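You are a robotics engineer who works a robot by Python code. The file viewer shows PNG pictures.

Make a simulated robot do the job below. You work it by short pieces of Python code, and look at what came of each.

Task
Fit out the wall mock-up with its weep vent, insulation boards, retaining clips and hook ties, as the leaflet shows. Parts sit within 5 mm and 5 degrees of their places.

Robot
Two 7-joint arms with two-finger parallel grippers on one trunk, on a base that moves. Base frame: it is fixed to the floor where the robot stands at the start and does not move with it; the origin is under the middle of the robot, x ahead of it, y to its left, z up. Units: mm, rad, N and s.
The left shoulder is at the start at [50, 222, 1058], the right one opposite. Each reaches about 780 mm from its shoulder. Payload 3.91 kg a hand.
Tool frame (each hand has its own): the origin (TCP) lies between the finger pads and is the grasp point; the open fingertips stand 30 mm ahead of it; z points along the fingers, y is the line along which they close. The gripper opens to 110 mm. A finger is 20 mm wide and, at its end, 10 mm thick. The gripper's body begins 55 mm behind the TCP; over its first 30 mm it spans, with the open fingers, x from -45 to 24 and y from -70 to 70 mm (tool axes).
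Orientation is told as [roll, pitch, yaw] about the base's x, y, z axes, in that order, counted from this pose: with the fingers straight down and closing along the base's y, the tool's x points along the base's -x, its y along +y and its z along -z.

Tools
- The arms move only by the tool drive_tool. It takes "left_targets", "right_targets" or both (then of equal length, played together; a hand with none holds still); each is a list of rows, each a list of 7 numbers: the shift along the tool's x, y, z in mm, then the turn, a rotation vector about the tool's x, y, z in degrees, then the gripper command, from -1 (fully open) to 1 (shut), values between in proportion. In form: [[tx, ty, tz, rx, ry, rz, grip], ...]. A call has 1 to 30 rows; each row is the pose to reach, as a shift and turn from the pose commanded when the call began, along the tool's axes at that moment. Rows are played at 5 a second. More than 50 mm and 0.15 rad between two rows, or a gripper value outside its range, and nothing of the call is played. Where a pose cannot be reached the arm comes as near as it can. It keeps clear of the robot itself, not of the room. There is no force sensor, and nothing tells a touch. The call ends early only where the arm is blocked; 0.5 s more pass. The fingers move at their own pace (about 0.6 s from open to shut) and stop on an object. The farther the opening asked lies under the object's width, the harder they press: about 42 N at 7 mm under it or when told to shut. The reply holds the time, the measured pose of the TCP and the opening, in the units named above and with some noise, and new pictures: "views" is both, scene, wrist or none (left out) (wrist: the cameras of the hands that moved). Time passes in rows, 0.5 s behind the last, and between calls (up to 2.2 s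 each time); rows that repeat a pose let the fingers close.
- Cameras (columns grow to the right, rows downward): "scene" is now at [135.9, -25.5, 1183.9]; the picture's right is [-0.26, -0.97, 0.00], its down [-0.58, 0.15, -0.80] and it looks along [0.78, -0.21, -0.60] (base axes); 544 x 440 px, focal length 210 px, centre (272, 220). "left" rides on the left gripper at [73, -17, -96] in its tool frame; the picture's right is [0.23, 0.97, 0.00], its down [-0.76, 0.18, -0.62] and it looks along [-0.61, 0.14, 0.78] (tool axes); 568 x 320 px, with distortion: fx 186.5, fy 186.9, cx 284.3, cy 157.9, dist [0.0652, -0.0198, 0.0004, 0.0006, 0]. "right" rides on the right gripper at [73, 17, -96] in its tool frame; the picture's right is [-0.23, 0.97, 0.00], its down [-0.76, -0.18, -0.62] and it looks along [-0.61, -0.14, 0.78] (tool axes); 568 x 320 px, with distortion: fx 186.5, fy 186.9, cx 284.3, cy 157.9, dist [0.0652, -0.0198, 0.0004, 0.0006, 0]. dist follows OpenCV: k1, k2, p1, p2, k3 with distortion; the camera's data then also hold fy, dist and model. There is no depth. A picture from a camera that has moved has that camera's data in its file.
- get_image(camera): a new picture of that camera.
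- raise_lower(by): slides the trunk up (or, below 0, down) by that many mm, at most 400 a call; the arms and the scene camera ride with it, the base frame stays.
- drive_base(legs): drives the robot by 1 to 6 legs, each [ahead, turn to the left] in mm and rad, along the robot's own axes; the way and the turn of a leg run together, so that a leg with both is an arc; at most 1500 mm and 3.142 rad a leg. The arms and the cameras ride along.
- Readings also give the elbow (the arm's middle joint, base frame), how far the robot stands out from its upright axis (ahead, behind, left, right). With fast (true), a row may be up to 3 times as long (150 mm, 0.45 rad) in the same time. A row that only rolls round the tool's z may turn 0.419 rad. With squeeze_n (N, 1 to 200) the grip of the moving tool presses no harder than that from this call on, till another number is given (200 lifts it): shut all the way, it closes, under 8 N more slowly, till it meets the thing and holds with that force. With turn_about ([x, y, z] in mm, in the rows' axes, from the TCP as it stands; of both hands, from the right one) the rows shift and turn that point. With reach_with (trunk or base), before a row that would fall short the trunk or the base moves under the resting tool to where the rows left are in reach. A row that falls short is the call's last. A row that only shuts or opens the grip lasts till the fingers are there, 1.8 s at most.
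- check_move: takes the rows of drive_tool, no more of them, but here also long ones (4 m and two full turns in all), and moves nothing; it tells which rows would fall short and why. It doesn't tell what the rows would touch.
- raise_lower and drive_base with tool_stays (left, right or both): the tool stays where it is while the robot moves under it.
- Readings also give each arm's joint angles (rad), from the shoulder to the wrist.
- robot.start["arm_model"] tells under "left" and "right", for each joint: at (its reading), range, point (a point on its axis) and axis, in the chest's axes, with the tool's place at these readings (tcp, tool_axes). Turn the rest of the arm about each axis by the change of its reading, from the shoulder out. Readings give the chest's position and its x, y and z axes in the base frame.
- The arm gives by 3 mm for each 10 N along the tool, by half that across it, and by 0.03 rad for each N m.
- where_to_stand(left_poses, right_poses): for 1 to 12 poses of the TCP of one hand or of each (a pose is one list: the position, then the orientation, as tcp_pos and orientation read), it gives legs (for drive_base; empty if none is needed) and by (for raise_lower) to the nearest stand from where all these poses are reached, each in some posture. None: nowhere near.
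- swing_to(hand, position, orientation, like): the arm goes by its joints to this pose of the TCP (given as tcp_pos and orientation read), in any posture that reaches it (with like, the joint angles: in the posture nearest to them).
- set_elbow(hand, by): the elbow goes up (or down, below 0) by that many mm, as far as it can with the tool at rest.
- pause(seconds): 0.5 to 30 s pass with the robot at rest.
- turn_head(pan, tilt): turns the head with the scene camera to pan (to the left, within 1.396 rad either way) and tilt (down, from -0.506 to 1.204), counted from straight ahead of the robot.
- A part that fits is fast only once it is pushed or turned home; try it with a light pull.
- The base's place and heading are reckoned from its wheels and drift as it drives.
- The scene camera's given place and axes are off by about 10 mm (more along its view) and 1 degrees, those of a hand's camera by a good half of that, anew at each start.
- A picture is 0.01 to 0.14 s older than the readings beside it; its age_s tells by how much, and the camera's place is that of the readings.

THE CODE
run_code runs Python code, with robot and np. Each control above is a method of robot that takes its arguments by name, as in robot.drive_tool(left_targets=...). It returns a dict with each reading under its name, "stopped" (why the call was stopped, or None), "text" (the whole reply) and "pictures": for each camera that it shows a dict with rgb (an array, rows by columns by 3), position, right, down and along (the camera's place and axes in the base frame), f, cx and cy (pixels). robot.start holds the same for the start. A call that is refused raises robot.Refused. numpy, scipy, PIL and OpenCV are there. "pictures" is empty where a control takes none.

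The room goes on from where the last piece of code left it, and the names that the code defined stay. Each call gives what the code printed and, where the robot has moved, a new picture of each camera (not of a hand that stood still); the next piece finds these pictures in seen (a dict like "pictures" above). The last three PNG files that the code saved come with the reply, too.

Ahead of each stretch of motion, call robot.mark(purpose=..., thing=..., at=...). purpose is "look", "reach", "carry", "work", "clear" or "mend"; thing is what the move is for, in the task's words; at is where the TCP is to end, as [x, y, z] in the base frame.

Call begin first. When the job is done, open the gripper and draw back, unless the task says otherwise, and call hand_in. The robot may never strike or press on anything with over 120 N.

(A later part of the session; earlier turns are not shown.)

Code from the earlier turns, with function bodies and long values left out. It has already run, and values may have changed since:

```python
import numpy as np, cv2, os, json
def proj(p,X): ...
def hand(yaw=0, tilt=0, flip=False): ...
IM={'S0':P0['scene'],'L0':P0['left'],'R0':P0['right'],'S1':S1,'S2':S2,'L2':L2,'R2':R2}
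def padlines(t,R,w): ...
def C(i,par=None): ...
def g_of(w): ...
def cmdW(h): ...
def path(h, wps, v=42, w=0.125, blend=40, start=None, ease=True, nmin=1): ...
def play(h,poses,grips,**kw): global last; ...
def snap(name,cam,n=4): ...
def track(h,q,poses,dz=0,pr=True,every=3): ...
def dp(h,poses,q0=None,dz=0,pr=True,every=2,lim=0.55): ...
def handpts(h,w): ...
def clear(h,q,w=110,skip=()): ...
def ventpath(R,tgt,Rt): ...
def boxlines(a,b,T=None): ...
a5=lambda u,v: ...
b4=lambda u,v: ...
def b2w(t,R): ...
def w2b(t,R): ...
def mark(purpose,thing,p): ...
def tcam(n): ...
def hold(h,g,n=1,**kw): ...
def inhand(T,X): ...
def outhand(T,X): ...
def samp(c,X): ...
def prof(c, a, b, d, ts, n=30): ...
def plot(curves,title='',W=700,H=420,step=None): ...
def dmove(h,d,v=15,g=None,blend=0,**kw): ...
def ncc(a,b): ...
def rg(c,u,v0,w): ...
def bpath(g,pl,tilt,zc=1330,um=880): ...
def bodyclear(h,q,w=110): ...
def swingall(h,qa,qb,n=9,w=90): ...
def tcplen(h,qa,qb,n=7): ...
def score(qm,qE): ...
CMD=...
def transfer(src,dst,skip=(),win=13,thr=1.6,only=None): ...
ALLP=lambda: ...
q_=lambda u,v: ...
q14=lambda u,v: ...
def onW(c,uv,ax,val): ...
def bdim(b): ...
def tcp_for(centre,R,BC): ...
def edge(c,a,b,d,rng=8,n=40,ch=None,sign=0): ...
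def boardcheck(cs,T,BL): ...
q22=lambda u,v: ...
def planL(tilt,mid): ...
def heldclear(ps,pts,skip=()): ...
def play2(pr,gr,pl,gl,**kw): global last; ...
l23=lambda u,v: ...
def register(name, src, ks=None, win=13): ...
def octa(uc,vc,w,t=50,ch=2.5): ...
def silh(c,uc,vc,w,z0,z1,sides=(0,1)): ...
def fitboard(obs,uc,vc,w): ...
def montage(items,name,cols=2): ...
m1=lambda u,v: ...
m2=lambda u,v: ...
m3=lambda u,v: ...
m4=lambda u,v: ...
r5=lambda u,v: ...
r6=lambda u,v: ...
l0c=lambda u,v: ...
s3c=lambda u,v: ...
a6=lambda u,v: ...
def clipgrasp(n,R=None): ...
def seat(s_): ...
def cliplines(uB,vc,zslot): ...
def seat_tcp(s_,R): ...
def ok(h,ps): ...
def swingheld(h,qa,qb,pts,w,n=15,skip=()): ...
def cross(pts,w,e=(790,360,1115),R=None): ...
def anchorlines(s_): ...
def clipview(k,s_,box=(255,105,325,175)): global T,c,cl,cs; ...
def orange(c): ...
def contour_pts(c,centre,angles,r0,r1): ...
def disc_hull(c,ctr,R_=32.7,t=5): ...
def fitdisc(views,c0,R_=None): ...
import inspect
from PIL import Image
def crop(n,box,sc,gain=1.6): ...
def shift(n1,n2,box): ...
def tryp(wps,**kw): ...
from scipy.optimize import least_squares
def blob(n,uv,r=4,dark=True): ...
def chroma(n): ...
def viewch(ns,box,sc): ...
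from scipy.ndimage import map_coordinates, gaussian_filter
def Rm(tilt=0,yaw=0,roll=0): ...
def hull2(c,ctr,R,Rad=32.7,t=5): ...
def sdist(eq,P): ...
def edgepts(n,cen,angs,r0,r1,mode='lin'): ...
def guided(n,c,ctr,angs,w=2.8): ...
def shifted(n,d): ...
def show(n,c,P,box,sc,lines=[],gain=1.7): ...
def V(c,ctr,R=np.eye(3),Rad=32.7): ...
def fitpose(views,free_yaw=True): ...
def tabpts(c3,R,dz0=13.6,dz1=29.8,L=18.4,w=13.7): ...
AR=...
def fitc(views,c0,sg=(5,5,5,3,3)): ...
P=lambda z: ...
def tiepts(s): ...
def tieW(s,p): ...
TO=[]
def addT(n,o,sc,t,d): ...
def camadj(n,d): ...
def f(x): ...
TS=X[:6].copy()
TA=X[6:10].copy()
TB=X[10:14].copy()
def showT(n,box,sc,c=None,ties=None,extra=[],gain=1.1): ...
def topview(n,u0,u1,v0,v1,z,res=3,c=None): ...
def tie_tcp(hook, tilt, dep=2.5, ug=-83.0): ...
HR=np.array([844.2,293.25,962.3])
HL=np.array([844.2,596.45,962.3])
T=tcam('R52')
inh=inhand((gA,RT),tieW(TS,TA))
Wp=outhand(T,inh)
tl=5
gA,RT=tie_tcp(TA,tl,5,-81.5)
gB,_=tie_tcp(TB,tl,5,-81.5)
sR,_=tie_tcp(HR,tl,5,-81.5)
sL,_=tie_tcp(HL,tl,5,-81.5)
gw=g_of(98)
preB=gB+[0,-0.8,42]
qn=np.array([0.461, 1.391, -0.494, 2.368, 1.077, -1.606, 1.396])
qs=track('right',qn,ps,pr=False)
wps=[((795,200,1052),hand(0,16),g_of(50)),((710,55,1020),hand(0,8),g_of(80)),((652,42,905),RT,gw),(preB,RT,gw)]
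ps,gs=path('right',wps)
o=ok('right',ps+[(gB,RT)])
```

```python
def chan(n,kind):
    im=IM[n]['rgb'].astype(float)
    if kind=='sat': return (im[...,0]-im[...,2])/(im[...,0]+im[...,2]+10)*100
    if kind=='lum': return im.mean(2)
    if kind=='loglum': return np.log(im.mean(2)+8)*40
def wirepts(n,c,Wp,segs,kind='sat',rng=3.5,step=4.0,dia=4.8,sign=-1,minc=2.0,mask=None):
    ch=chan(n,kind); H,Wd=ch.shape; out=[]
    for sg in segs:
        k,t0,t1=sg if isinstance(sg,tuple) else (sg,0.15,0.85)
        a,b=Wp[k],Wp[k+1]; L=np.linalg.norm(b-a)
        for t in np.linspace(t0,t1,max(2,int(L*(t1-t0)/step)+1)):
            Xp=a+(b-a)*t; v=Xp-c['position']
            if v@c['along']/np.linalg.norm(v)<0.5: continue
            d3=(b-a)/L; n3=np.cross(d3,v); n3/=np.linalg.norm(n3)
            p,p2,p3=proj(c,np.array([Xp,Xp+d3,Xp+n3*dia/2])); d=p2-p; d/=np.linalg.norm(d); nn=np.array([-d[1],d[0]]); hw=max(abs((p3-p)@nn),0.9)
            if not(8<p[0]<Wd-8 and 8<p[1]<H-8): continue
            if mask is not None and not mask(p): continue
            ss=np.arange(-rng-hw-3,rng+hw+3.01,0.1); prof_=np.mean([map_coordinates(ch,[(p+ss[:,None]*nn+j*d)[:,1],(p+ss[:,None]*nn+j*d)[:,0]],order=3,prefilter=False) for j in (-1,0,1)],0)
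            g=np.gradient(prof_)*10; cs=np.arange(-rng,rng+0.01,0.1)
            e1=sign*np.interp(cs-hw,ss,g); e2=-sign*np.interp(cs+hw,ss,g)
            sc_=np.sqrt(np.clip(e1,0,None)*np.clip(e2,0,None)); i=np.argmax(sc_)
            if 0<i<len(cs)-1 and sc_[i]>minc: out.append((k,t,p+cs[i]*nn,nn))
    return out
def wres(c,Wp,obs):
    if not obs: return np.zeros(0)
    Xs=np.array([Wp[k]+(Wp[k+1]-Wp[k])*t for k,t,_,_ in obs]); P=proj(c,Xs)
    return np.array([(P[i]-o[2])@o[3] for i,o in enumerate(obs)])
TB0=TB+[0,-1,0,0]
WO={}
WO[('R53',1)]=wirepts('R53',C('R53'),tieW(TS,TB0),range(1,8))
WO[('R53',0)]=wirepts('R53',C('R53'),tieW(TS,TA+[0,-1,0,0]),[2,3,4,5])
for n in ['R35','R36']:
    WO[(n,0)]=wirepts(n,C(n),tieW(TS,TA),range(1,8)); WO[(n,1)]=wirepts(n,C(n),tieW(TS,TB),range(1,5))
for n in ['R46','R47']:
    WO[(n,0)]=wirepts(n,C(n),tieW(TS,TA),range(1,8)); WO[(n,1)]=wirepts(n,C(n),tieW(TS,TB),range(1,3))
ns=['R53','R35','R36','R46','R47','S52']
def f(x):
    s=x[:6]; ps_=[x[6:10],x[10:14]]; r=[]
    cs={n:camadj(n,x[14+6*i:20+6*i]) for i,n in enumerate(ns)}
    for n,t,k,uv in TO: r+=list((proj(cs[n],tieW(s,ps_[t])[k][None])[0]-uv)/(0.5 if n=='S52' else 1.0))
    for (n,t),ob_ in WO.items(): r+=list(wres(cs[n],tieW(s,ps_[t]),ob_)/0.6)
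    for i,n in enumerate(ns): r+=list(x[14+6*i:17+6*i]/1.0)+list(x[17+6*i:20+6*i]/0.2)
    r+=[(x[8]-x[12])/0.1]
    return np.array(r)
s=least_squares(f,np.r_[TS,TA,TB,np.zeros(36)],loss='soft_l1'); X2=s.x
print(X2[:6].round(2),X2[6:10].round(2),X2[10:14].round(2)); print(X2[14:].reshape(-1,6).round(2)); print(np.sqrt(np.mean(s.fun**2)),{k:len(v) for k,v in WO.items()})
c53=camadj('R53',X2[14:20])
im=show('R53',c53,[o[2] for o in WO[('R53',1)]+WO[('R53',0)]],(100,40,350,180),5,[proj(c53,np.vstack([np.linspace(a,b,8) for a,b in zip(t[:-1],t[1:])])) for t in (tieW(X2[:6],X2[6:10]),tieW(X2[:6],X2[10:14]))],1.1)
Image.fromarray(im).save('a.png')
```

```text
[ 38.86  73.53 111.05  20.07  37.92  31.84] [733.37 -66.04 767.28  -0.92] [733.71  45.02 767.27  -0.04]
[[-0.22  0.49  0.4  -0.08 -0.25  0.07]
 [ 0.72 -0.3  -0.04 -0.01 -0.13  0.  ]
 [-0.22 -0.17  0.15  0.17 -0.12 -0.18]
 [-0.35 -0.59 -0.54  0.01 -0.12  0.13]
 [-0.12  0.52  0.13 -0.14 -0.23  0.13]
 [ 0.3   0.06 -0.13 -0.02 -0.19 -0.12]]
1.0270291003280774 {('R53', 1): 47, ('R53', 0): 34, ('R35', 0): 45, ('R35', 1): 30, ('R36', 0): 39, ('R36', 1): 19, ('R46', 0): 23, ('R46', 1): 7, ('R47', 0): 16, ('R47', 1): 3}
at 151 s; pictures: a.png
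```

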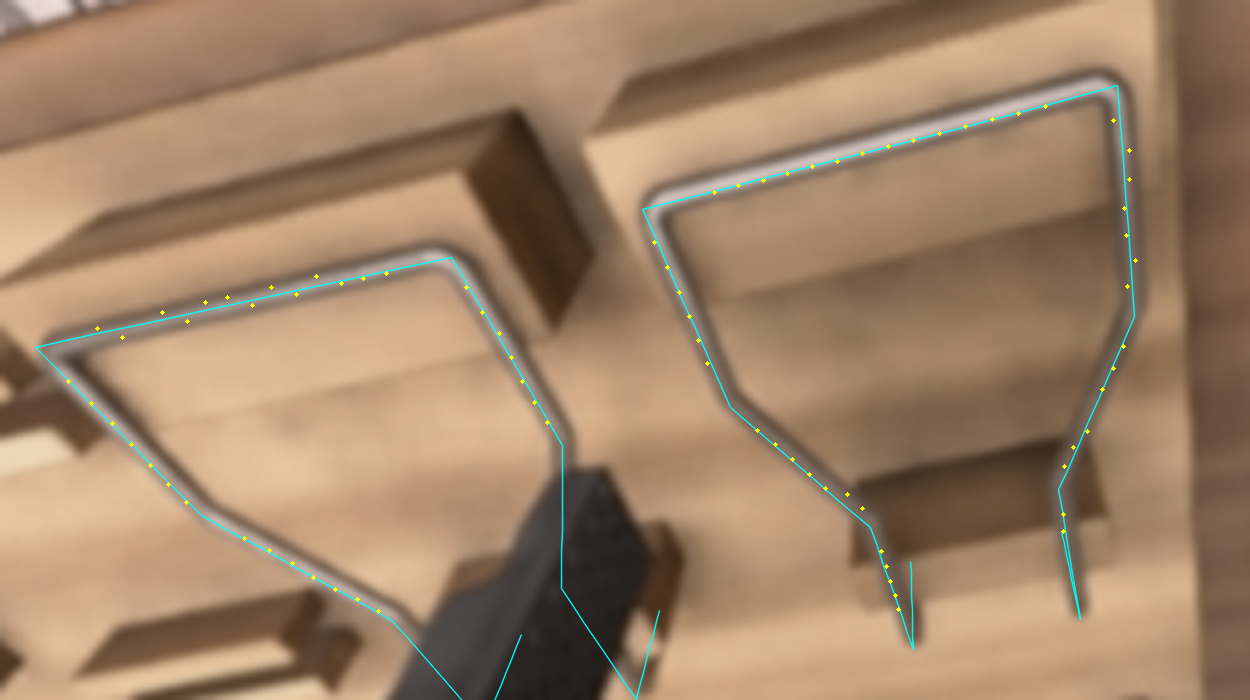

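```python
WO={}
kw=dict(kind='loglum',minc=1.5,rng=3.0)
WO[('R53',1)]=wirepts('R53',C('R53'),tieW(TS,TB0),[(1,0.1,0.3),(2,0.3,0.9),3,4,5,(6,0.1,0.7),(7,0.65,0.9)],**kw)
WO[('R53',0)]=wirepts('R53',C('R53'),tieW(TS,TA+[0,-1,0,0]),[2,3,4,5],**kw)
for n in ['R35','R36']:
    WO[(n,0)]=wirepts(n,C(n),tieW(TS,TA),[3,4,5,6],**kw); WO[(n,1)]=wirepts(n,C(n),tieW(TS,TB),[(3,0.1,0.5),4],**kw)
for n in ['R46','R47']:
    WO[(n,0)]=wirepts(n,C(n),tieW(TS,TA),[(1,0.1,0.3),(2,0.5,0.9),3,6,(7,0.65,0.9)],**kw); WO[(n,1)]=wirepts(n,C(n),tieW(TS,TB),[(0,0.1,0.8),(1,0.1,0.3)],**kw)
s=least_squares(f,np.r_[TS,TA,TB,np.zeros(36)],loss='soft_l1'); X2=s.x
print(X2[:6].round(2),X2[6:10].round(2),X2[10:14].round(2)); print(X2[14:].reshape(-1,6).round(2)); print(np.sqrt(np.mean(s.fun**2)),{k:len(v) for k,v in WO.items()})
def dens(t,m=8): return np.vstack([np.linspace(a,b,m) for a,b in zip(t[:-1],t[1:])])
c53=camadj('R53',X2[14:20])
im=show('R53',c53,[o[2] for o in WO[('R53',1)]+WO[('R53',0)]],(100,40,350,180),5,[proj(c53,dens(t)) for t in (tieW(X2[:6],X2[6:10]),tieW(X2[:6],X2[10:14]))],1.1)
c36=camadj('R36',X2[26:32])
im2=show('R36',c36,[o[2] for o in WO[('R36',1)]+WO[('R36',0)]],(318,40,568,180),5,[proj(c36,dens(t)) for t in (tieW(X2[:6],X2[6:10]),tieW(X2[:6],X2[10:14])[:5])],1.1)
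Image.fromarray(np.vstack([im,im2])).save('a.png')
```

```text
[ 39.01  74.38 111.66  20.02  38.03  30.87] [733.85 -64.93 765.56   0.03] [733.76  45.38 765.54   0.09]
[[-0.13  0.22  1.02  0.04 -0.09 -0.01]
 [ 0.63  0.17 -0.23  0.   -0.08 -0.11]
 [ 0.12  0.27 -0.01  0.02 -0.02 -0.14]
 [-0.08 -0.64 -0.44 -0.09  0.02  0.24]
 [-0.58 -0.23  0.05  0.02 -0.12  0.1 ]
 [ 0.06  0.12 -0.13  0.02 -0.08  0.01]]
0.611678798821737 {('R53', 1): 41, ('R53', 0): 26, ('R35', 0): 35, ('R35', 1): 15, ('R36', 0): 30, ('R36', 1): 2, ('R46', 0): 18, ('R46', 1): 8, ('R47', 0): 17, ('R47', 1): 8}
at 151 s; pictures: a.png
```

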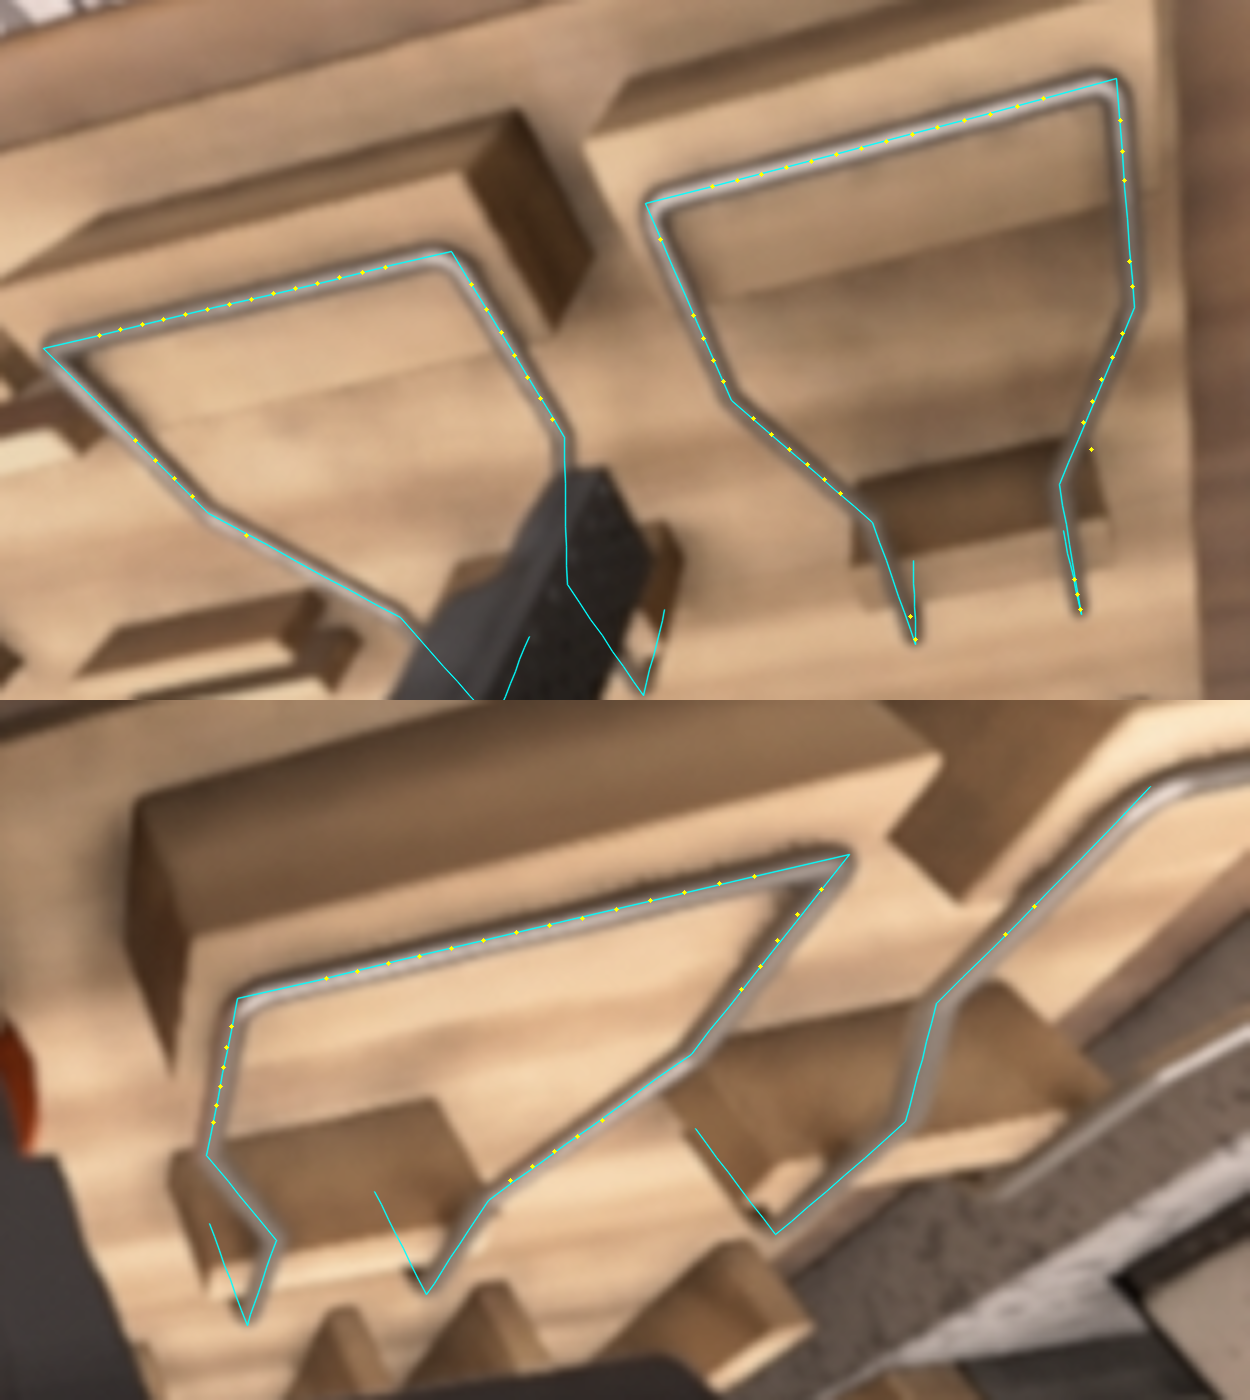

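```python
TS=X2[:6].copy(); TA=X2[6:10].copy(); TB=X2[10:14].copy()
gBc=np.array([650.3,45.1,790.3])
ps,gs=path('right',[(gBc,RT,g_of(94))],v=15)
print(len(ps),ok('right',ps))
mark('reach','hook tie',gBc)
play('right',ps,gs)
snap('R54','right'); snap('S54','scene'); register('S54','S16')
T=tcam('R54'); print(T[0])
Image.fromarray(showT('R54',(150,50,420,210),5,extra=padlines(T[0],T[1],94))).save('a.png')
Image.fromarray(showT('S54',(410,350,500,440),9,extra=padlines(T[0],T[1],94))).save('b.png')
```

```text
5 (True, '')
t=152.3 right tcp [650.77  46.57 789.7 ] err [ 0.47  1.47 -0.6 ] rot err mrad [ 2.99 -2.73 -0.4 ] w 94.4 q [1.141, 1.89, -2.461, 2.042, 0.48, -0.4, 1.41] elbow [ 582.25  -48.96 1249.3 ] chest z 1228.2
S54 registered on 14 of 32 mean shift px [0.14 0.07] corr [ 0.13  0.59 -0.26  0.12 -0.17 -0.83]
[650.37  45.99 790.35]
at 152 s; pictures: scene, right, a.png, b.png
```

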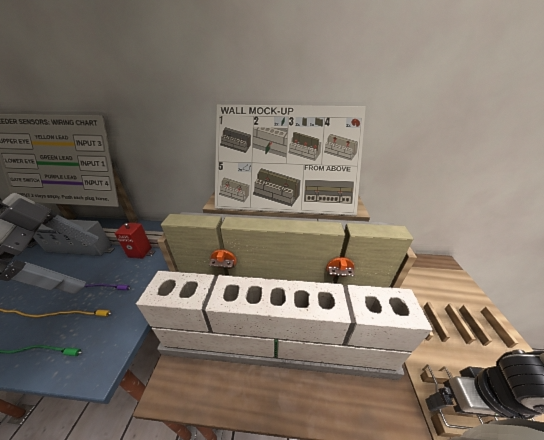

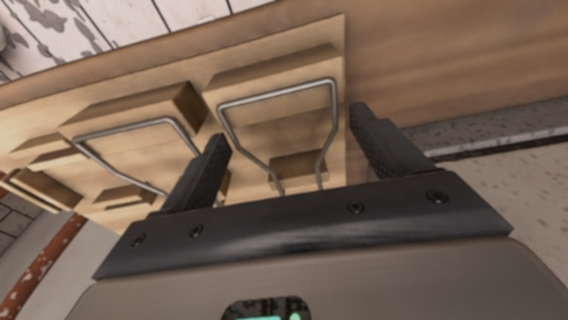

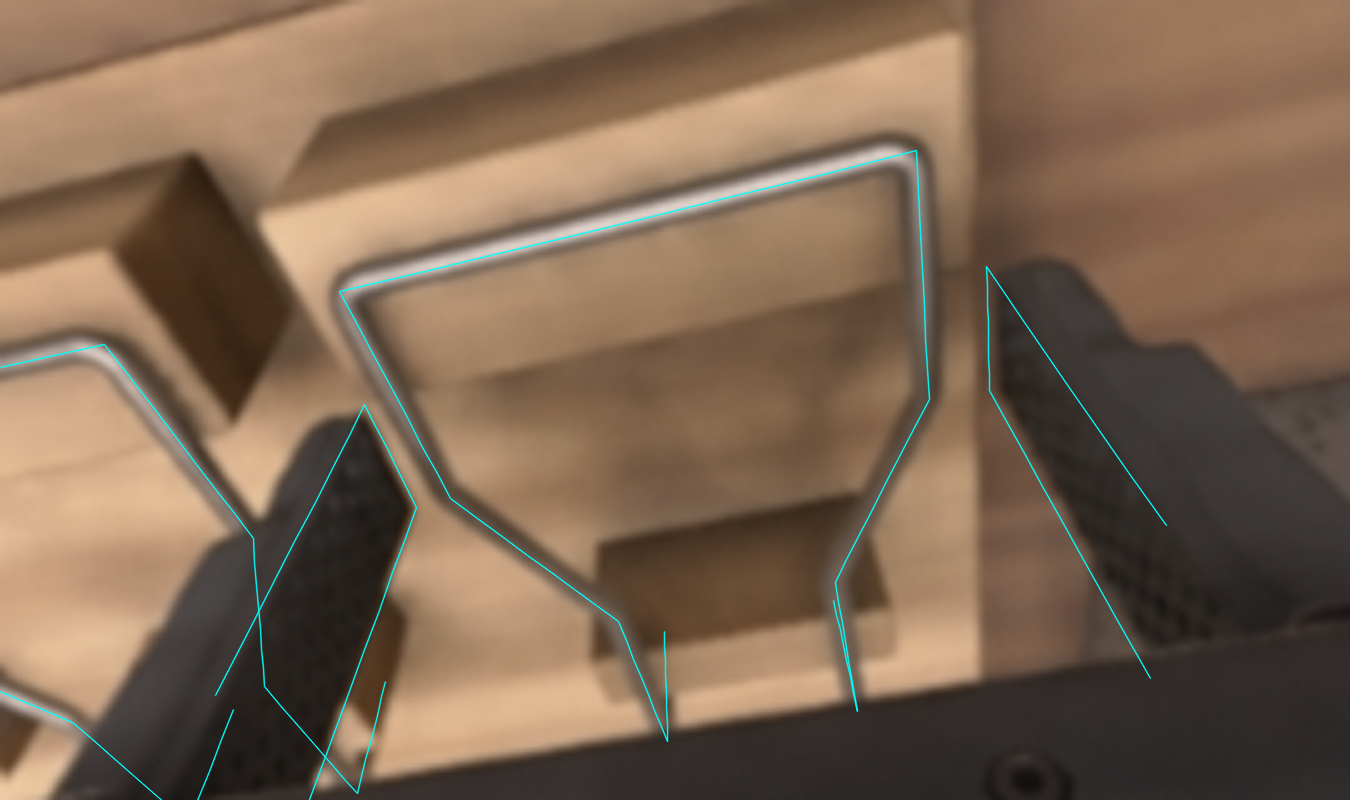

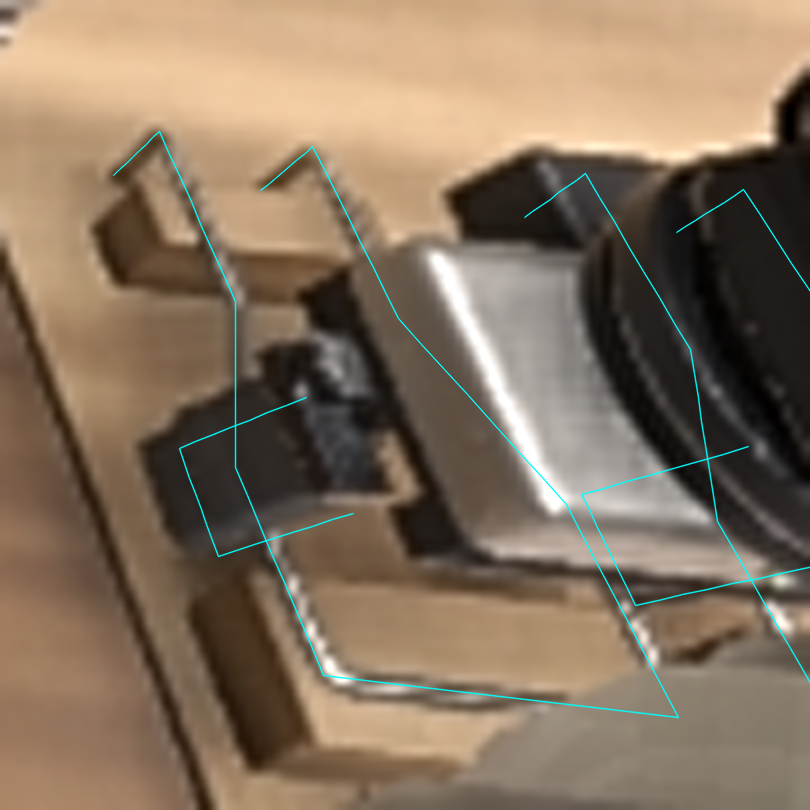

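```python
g_=gBc+[0,-1.1,0]
mark('reach','hook tie',g_)
play('right',[(g_,RT),(g_,RT),(g_,RT)],[g_of(86),1,1],squeeze_n=45)
snap('R55','right'); snap('S55','scene'); register('S55','S16')
T=tcam('R55'); print(T[0])
Image.fromarray(showT('R55',(150,50,420,210),5)).save('a.png')
```

```text
t=153.2 right tcp [651.06  45.   790.1 ] err [ 0.76  1.   -0.2 ] rot err mrad [ 4.98 -2.73  1.78] w 79.4 q [1.138, 1.89, -2.459, 2.039, 0.482, -0.394, 1.407] elbow [ 582.25  -48.96 1249.3 ] chest z 1228.2
S55 registered on 14 of 32 mean shift px [0.1  0.08] corr [ 0.17  0.6  -0.38  0.02 -0.28 -1.  ]
[651.42  44.52 790.03]
at 153 s; pictures: scene, right, a.png
```

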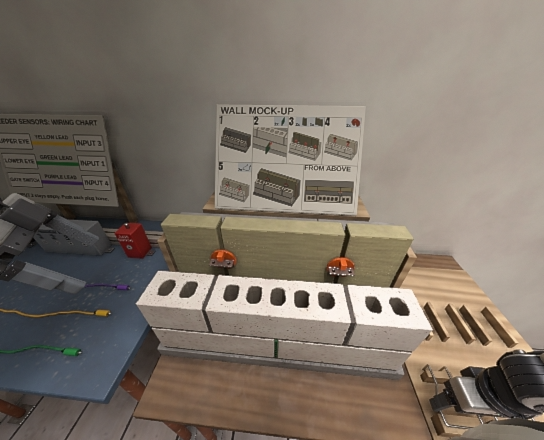

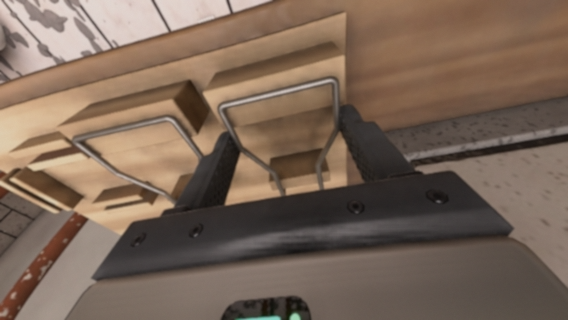

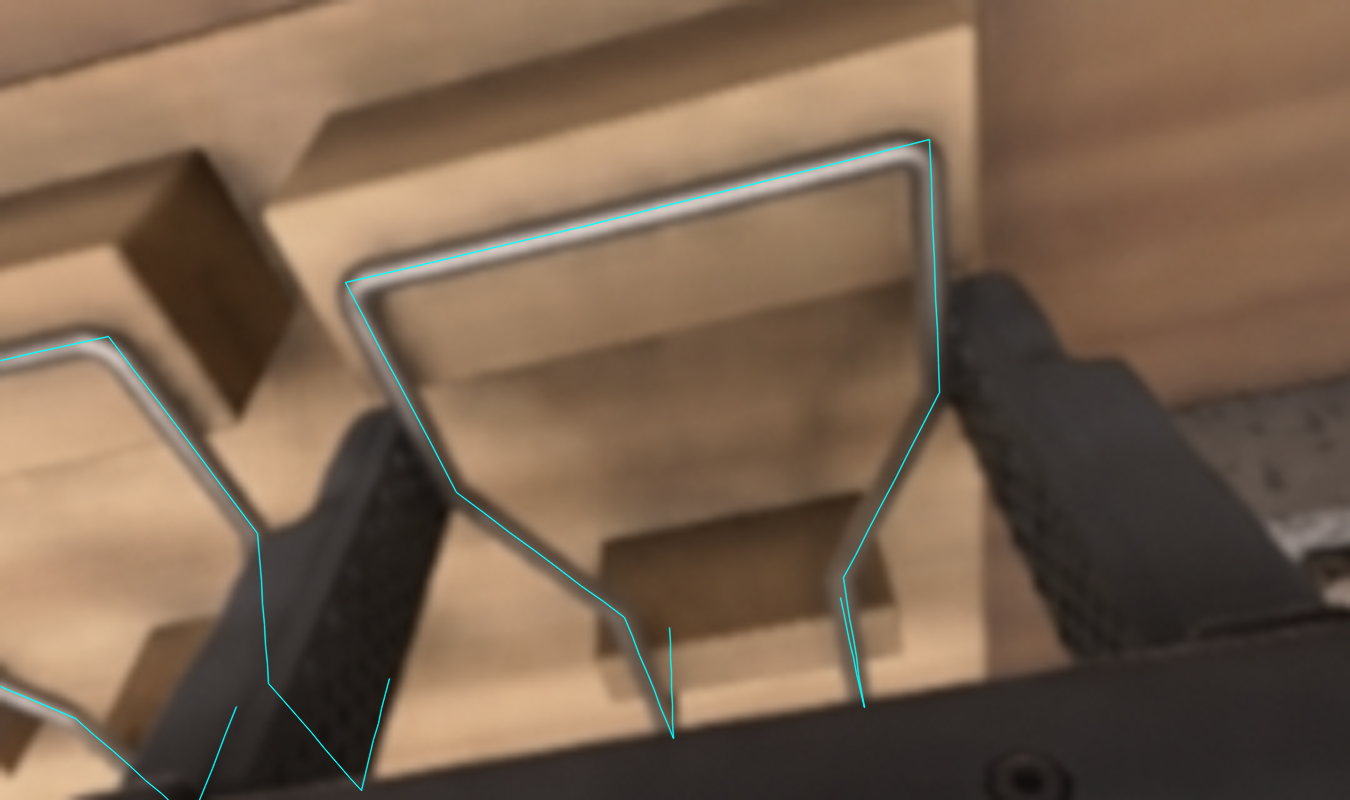

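```python
def fit_inhand(n,p0_,segs,sig=(3,3,3,1,0.3,0.3),kind='loglum',minc=1.5,it=2,c=None,extra=None):
    c=c or C(n); p=np.array(p0_,float); pri=p.copy()
    for _ in range(it):
        ob=wirepts(n,c,tieW(TS,p),segs,kind=kind,minc=minc,rng=3.0)
        s=least_squares(lambda y:np.r_[wres(c,tieW(TS,y),ob)/0.3,(y-pri)/sig],p,loss='soft_l1'); p=s.x
    return p,ob,np.sqrt(np.mean(wres(c,tieW(TS,p),ob)**2))
SEG=[(1,0.1,0.3),(2,0.3,0.9),(3,0.55,0.85),4,(5,0.15,0.45),(6,0.2,0.7),(7,0.65,0.9)]
p55,ob,rms=fit_inhand('R55',np.r_[TB,0,0],SEG); print(p55.round(2),len(ob),rms)
T55=tcam('R55'); TH=inhand(T55,tieW(TS,p55)); print(TH.round(1))
p54,ob,rms=fit_inhand('R54',np.r_[TB,0,0],[(1,0.1,0.3),(2,0.3,0.9),3,4,5,(6,0.2,0.7),(7,0.65,0.9)]); print(p54.round(2),len(ob),rms)
def tcp_for_tie(hook,R,TH): return hook-R@((TH[1]+TH[8])/2)
sRr=tcp_for_tie(HR,RT,TH); print(sRr)
p0,_=cmdW('right')
hov=sRr+[-1,0,41]
for mid in [[(655,48,920),(725,95,1045),(758,230,1058)],[(660,48,920),(735,80,1040),(765,220,1055)]]:
    wps=[(p0+[0,0,50],RT,1.0,22)]+[(m,RT,1.0) for m in mid]+[(hov+[-2,0,22],RT,1.0),(hov,RT,1.0,15)]
    ps,gs=path('right',wps)
    print(len(ps),ok('right',ps+[(sRr,RT)]))
    print(heldclear(ps[3:],dens(TH),skip=('ties',)))
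    qs=track('right',np.array([1.138, 1.89, -2.459, 2.039, 0.482, -0.394, 1.407]),ps,pr=False)
    print([clear('right',q,80)[0][0] for q in qs],max(q[3] for q in qs))
```

```text
[734.12  44.8  764.37  -0.07   0.42  -0.08] 33 0.3733055596294208
[[-76.9 -20.   63.8]
 [-80.  -19.8  33.1]
 [-41.1 -19.8  29.2]
 [ -5.9 -37.7  25.6]
 [ 31.2 -37.7  21.9]
 [ 31.1  38.4  22.2]
 [ -6.   38.3  25.9]
 [-41.2  20.3  29.4]
 [-80.   20.2  33.3]
 [-76.9  20.1  64. ]]
Traceback (most recent call last):
  File "code14", line 65, in C
    q=corr(IM[i],CAM[i],GRP[i],par)
  File "code14", line 45, in corr
    pos,M=grpT(pos,grp,par)
          ~~~~^^^^^^^^^^^^^
  File "code14", line 51, in grpT
    M=Rz(-(TH+g('th')/1000));t=np.zeros(3)
  File "code4", line 3, in Rz
    def Rz(a): return np.array([[np.cos(a),-np.sin(a),0],[np.sin(a),np.cos(a),0],[0,0,1.]])
                      ~~~~~~~~^^^^^^^^^^^^^^^^^^^^^^^^^^^^^^^^^^^^^^^^^^^^^^^^^^^^^^^^^^^^^
ValueError: setting an array element with a sequence. The requested array has an inhomogeneous shape after 2 dimensions. The detected shape was (3, 3) + inhomogeneous part.
at 153 s; pictures: none, as the robot has not moved
```

```python
TIEH=TH.copy()
import types,dis
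used={}
def names(co):
    s_=set(i.argval for i in dis.get_instructions(co) if i.opname in('LOAD_GLOBAL','LOAD_NAME'))
    for k in co.co_consts:
        if isinstance(k,types.CodeType): s_|=names(k)
    return s_
for k,v in list(globals().items()):
    if isinstance(v,types.FunctionType) and v.__code__.co_filename.startswith('code'):
        for nm in names(v.__code__):
            if nm in globals() and not isinstance(globals()[nm],(types.FunctionType,types.ModuleType,type)): used.setdefault(nm,[]).append(k)
for k,v in used.items(): print(k,type(globals()[k]).__name__,v[:8])
print(CMD['right'])
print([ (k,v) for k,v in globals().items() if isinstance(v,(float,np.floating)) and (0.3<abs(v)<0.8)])
```

```text
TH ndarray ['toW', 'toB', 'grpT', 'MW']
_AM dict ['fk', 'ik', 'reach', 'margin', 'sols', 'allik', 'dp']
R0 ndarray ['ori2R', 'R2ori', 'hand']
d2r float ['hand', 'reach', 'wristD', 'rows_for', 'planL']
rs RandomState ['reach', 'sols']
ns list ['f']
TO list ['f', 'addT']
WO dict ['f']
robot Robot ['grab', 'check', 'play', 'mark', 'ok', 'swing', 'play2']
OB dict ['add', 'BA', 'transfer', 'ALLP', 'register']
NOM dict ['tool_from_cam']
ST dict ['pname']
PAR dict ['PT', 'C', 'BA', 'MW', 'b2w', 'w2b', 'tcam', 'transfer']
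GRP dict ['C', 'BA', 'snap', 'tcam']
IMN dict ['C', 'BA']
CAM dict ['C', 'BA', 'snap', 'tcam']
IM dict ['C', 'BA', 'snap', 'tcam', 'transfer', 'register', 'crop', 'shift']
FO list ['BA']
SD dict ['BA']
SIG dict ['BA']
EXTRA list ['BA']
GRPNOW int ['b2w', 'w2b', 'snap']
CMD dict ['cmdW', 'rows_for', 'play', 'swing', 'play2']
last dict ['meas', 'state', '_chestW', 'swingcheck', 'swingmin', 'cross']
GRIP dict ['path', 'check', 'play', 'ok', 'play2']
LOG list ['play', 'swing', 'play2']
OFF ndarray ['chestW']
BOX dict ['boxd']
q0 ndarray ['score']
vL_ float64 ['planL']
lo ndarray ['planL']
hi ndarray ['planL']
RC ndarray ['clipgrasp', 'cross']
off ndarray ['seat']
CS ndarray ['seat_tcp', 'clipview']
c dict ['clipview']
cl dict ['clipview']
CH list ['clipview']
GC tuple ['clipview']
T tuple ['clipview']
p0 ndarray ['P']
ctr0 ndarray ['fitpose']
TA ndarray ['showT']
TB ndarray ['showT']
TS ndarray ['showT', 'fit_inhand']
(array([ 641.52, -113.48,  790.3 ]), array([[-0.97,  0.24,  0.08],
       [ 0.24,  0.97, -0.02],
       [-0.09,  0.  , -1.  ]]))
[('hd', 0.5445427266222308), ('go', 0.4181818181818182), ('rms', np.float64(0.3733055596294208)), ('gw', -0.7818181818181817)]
at 153 s; pictures: none, as the robot has not moved
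```

```python
def _r(t):
    global TH
    TH=float(t[0]); p,R=cmdW('right'); return np.r_[p-g_,1000*(R-RT).ravel()]
best=min((least_squares(_r,[t0],xtol=1e-15,ftol=1e-15) for t0 in (-0.3,0.3)),key=lambda s:s.cost)
TH=float(best.x[0]); print(TH,np.degrees(TH),best.cost)
print(tcam('R55')[0],tcam('R44')[0],C('L42')['position'])
```

```text
-0.272 -15.584452027558394 1.241794538121041e-26
[651.42  44.52 790.03] [ 838.11  596.12 1002.8 ] [ 627.    867.02 1153.3 ]
at 153 s; pictures: none, as the robot has not moved
```

```python
TH=-0.272
p54,ob,rms=fit_inhand('R54',np.r_[TB,0,0],[(1,0.1,0.3),(2,0.3,0.9),3,4,5,(6,0.2,0.7),(7,0.65,0.9)]); print(p54.round(2),len(ob),rms)
def tcp_for_tie(hook,R,TI): return hook-R@((TI[1]+TI[8])/2)
sRr=tcp_for_tie(HR,RT,TIEH); print(sRr)
p0,_=cmdW('right')
hov=sRr+[-1,0,41]
for mid in [[(655,48,920),(725,95,1045),(758,230,1058)],[(660,48,920),(735,80,1040),(765,220,1055)]]:
    wps=[(p0+[0,0,50],RT,1.0,22)]+[(m,RT,1.0) for m in mid]+[(hov+[-2,0,22],RT,1.0),(hov,RT,1.0,15)]
    ps,gs=path('right',wps)
    print(len(ps),ok('right',ps+[(sRr,RT)]))
    print(heldclear(ps[3:],dens(TIEH),skip=('ties',)))
    qs=track('right',np.array([1.138, 1.89, -2.459, 2.039, 0.482, -0.394, 1.407]),ps,pr=False)
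    print([clear('right',q,80)[0][0] for q in qs],max(q[3] for q in qs))
print(robot.start['arm_model']['right']['range'])
```

```text
[733.08  45.31 764.37   0.14   0.6   -0.02] 40 0.15902714393404413
[761.63 293.08 988.39]
16 (True, '')
[(76, 'brick'), (68, 'brick'), (51, 'brick'), (33, 'brick'), (35, 'brick'), (31, 'brick'), (38, 'brick'), (31, 'leaf'), (24, 'leaf'), (21, 'leaf'), (20, 'leaf'), (16, 'plates'), (11, 'plates')]
[5, 26, 28, 31, 35, 38, 18, 24, 34, 35, 25, 16, 6, -3, -10, -13] 2.429574581698484
16 (True, '')
[(75, 'brick'), (66, 'brick'), (50, 'brick'), (39, 'brick'), (44, 'brick'), (35, 'brick'), (30, 'leaf'), (22, 'leaf'), (17, 'leaf'), (19, 'leaf'), (20, 'leaf'), (16, 'plates'), (11, 'plates')]
[5, 27, 27, 29, 35, 36, 24, 32, 37, 36, 28, 16, 6, -3, -10, -13] 2.4266338237109237
[[-1.15192, 2.96706], [-0.40143, 2.56563], [-2.56563, 2.56563], [0.03491, 2.51327], [-2.86234, 2.86234], [-2.00713, 2.00713], [-3.00197, 3.00197]]
at 153 s; pictures: scene
```

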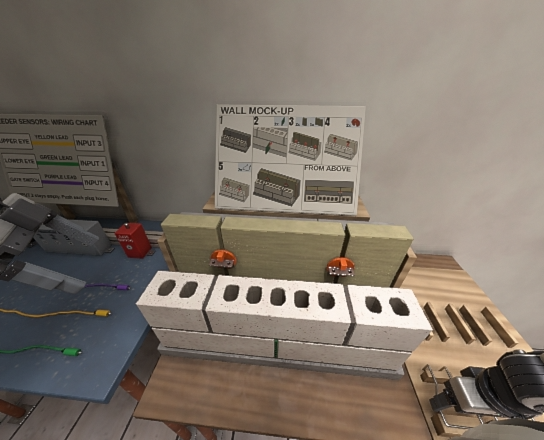

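```python
for q,p in list(zip(qs,ps))[-6:]: print(np.round(q,2),p[0].round(),clear('right',q,80))
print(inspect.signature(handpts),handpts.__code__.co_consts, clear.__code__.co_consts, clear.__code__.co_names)
```

```text
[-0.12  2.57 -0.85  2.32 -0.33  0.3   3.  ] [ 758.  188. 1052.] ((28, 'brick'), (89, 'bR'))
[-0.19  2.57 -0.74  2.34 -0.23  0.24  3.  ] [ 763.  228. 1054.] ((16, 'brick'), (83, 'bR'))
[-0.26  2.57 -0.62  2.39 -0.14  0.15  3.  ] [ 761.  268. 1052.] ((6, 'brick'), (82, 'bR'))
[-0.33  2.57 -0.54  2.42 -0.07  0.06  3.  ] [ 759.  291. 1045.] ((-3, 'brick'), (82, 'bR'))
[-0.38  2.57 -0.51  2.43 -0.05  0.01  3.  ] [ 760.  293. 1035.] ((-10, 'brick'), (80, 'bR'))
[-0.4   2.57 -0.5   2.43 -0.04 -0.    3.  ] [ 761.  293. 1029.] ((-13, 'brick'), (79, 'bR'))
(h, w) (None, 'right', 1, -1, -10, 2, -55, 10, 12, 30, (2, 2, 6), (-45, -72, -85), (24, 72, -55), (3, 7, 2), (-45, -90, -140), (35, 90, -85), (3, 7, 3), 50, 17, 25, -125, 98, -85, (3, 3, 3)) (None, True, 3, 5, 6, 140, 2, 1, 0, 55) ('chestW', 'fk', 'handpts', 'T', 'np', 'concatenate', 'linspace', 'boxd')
at 153 s; pictures: none, as the robot has not moved
```

```python
wps=[(p0+[0,0,50],RT,1.0,22),((655,46,920),RT,1.0),((725,80,1042),RT,1.0),((762,220,1056),RT,1.0),(hov+[-2,0,22],RT,1.0),(hov,RT,1.0,15)]
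ps,gs=path('right',wps)
for ex in ([0,25,0],[0,60,0],[0,120,20],[-20,0,0],[0,0,-60],[20,0,0]):
    print(ex,ok('right',ps+[(hov+ex,RT)]))
print(ok('right',ps+[(hov,hand(8,5)),(hov,hand(-8,5))]))
print(heldclear(ps[3:],dens(TIEH),skip=('ties',)))
d=dp('right',ps,q0=np.array([1.138, 1.89, -2.459, 2.039, 0.482, -0.394, 1.407]))
```

```text
[0, 25, 0] (True, '')
[0, 60, 0] (True, '')
[0, 120, 20] (True, '')
[-20, 0, 0] (True, '')
[0, 0, -60] (True, '')
[20, 0, 0] (True, '')
(True, '')
[(77, 'brick'), (69, 'brick'), (54, 'brick'), (40, 'brick'), (44, 'brick'), (34, 'brick'), (37, 'leaf'), (26, 'leaf'), (20, 'leaf'), (20, 'leaf'), (20, 'leaf'), (16, 'plates'), (11, 'plates')]
cost 3.2 min margin 0.14
0 [650.  44. 801.] [ 1.1   1.93 -2.4   2.08  0.54 -0.41  1.33] m 0.16 elb [ 577.  -51. 1257.]
2 [651.  44. 851.] [ 0.96  2.1  -2.17  2.21  0.79 -0.46  1.06] m 0.39 elb [ 543.  -50. 1297.]
4 [662.  49. 927.] [ 0.9   2.34 -1.89  2.36  1.21 -0.61  0.68] m 0.22 elb [ 490.  -37. 1344.]
6 [700.  68. 998.] [ 1.08  2.43 -1.6   2.4   1.51 -0.99  0.54] m 0.14 elb [ 454.  -39. 1327.]
8 [ 732.  109. 1044.] [ 1.3   2.28 -1.41  2.41  1.59 -1.34  0.7 ] m 0.28 elb [ 483.  -55. 1279.]
10 [ 753.  188. 1053.] [ 1.57  1.94 -1.51  2.45  1.54 -1.57  1.05] m 0.44 elb [ 577.  -52. 1229.]
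12 [ 760.  268. 1053.] [ 1.88  1.6  -1.82  2.44  1.53 -1.6   1.38] m 0.4 elb [ 671.  -11. 1227.]
14 [ 760.  293. 1035.] [ 1.65  1.49 -1.67  2.42  1.47 -1.54  1.48] m 0.46 elb [ 697.    8. 1230.]
15 [ 761.  293. 1029.] [ 1.59  1.49 -1.63  2.42  1.45 -1.53  1.48] m 0.47 elb [ 697.    8. 1228.]
at 153 s; pictures: scene
```

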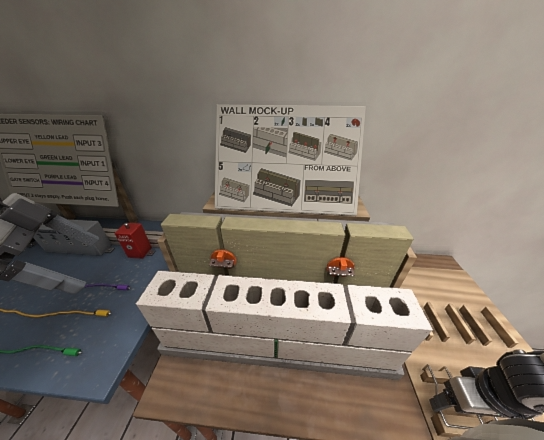

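```python
wps=[(p0+[0,0,50],RT,1.0,22),((655,46,920),RT,1.0),((725,80,1042),RT,1.0),((760,220,1056),RT,1.0),(hov+[-1,0,14],RT,1.0,25)]
ps,gs=path('right',wps)
o=ok('right',ps+[(sRr,RT)]); print(len(ps),o, heldclear(ps[3:],dens(TIEH),skip=('ties',)))
if o[0]:
    mark('carry','hook tie',sRr)
    play('right',ps,gs)
    snap('R56','right'); snap('S56','scene'); snap('L56','left'); register('S56','S16'); register('L56','L23')
    T=tcam('R56'); print(T[0]); Wt=outhand(T,TIEH)
    Image.fromarray(showT('R56',(190,60,380,210),7,ties=[Wt],extra=AR,gain=1.3)).save('a.png')
    Image.fromarray(showT('L56',(170,110,260,190),12,ties=[Wt],extra=AR,gain=1.1)).save('b.png')
    Image.fromarray(showT('S56',(310,235,400,315),11,ties=[Wt],extra=AR,gain=1.1)).save('c.png')
```

```text
16 (True, '') [(77, 'brick'), (70, 'brick'), (56, 'brick'), (41, 'brick'), (46, 'brick'), (34, 'brick'), (37, 'brick'), (30, 'leaf'), (22, 'leaf'), (20, 'leaf'), (20, 'leaf'), (20, 'leaf'), (20, 'leaf')]
t=156.9 right tcp [ 762.93  292.41 1043.6 ] err [ 3.3  -0.67  0.21] rot err mrad [-0.   -0.73 -1.66] w 79.4 q [-0.284, 1.955, 0.145, 2.412, 1.616, -1.187, 1.478] elbow [ 689.57   30.57 1335.4 ] chest z 1233.1
S56 registered on 13 of 32 mean shift px [0.12 0.09] corr [ 0.53  0.44  0.19 -0.    0.78 -0.28]
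L56 registered on 10 of 24 mean shift px [-0.65  0.72] corr [ 1.68  0.18 -1.58  0.95  1.69 -0.93]
[ 761.48  294.33 1043.39]
at 157 s; pictures: scene, right, a.png, b.png, c.png
```

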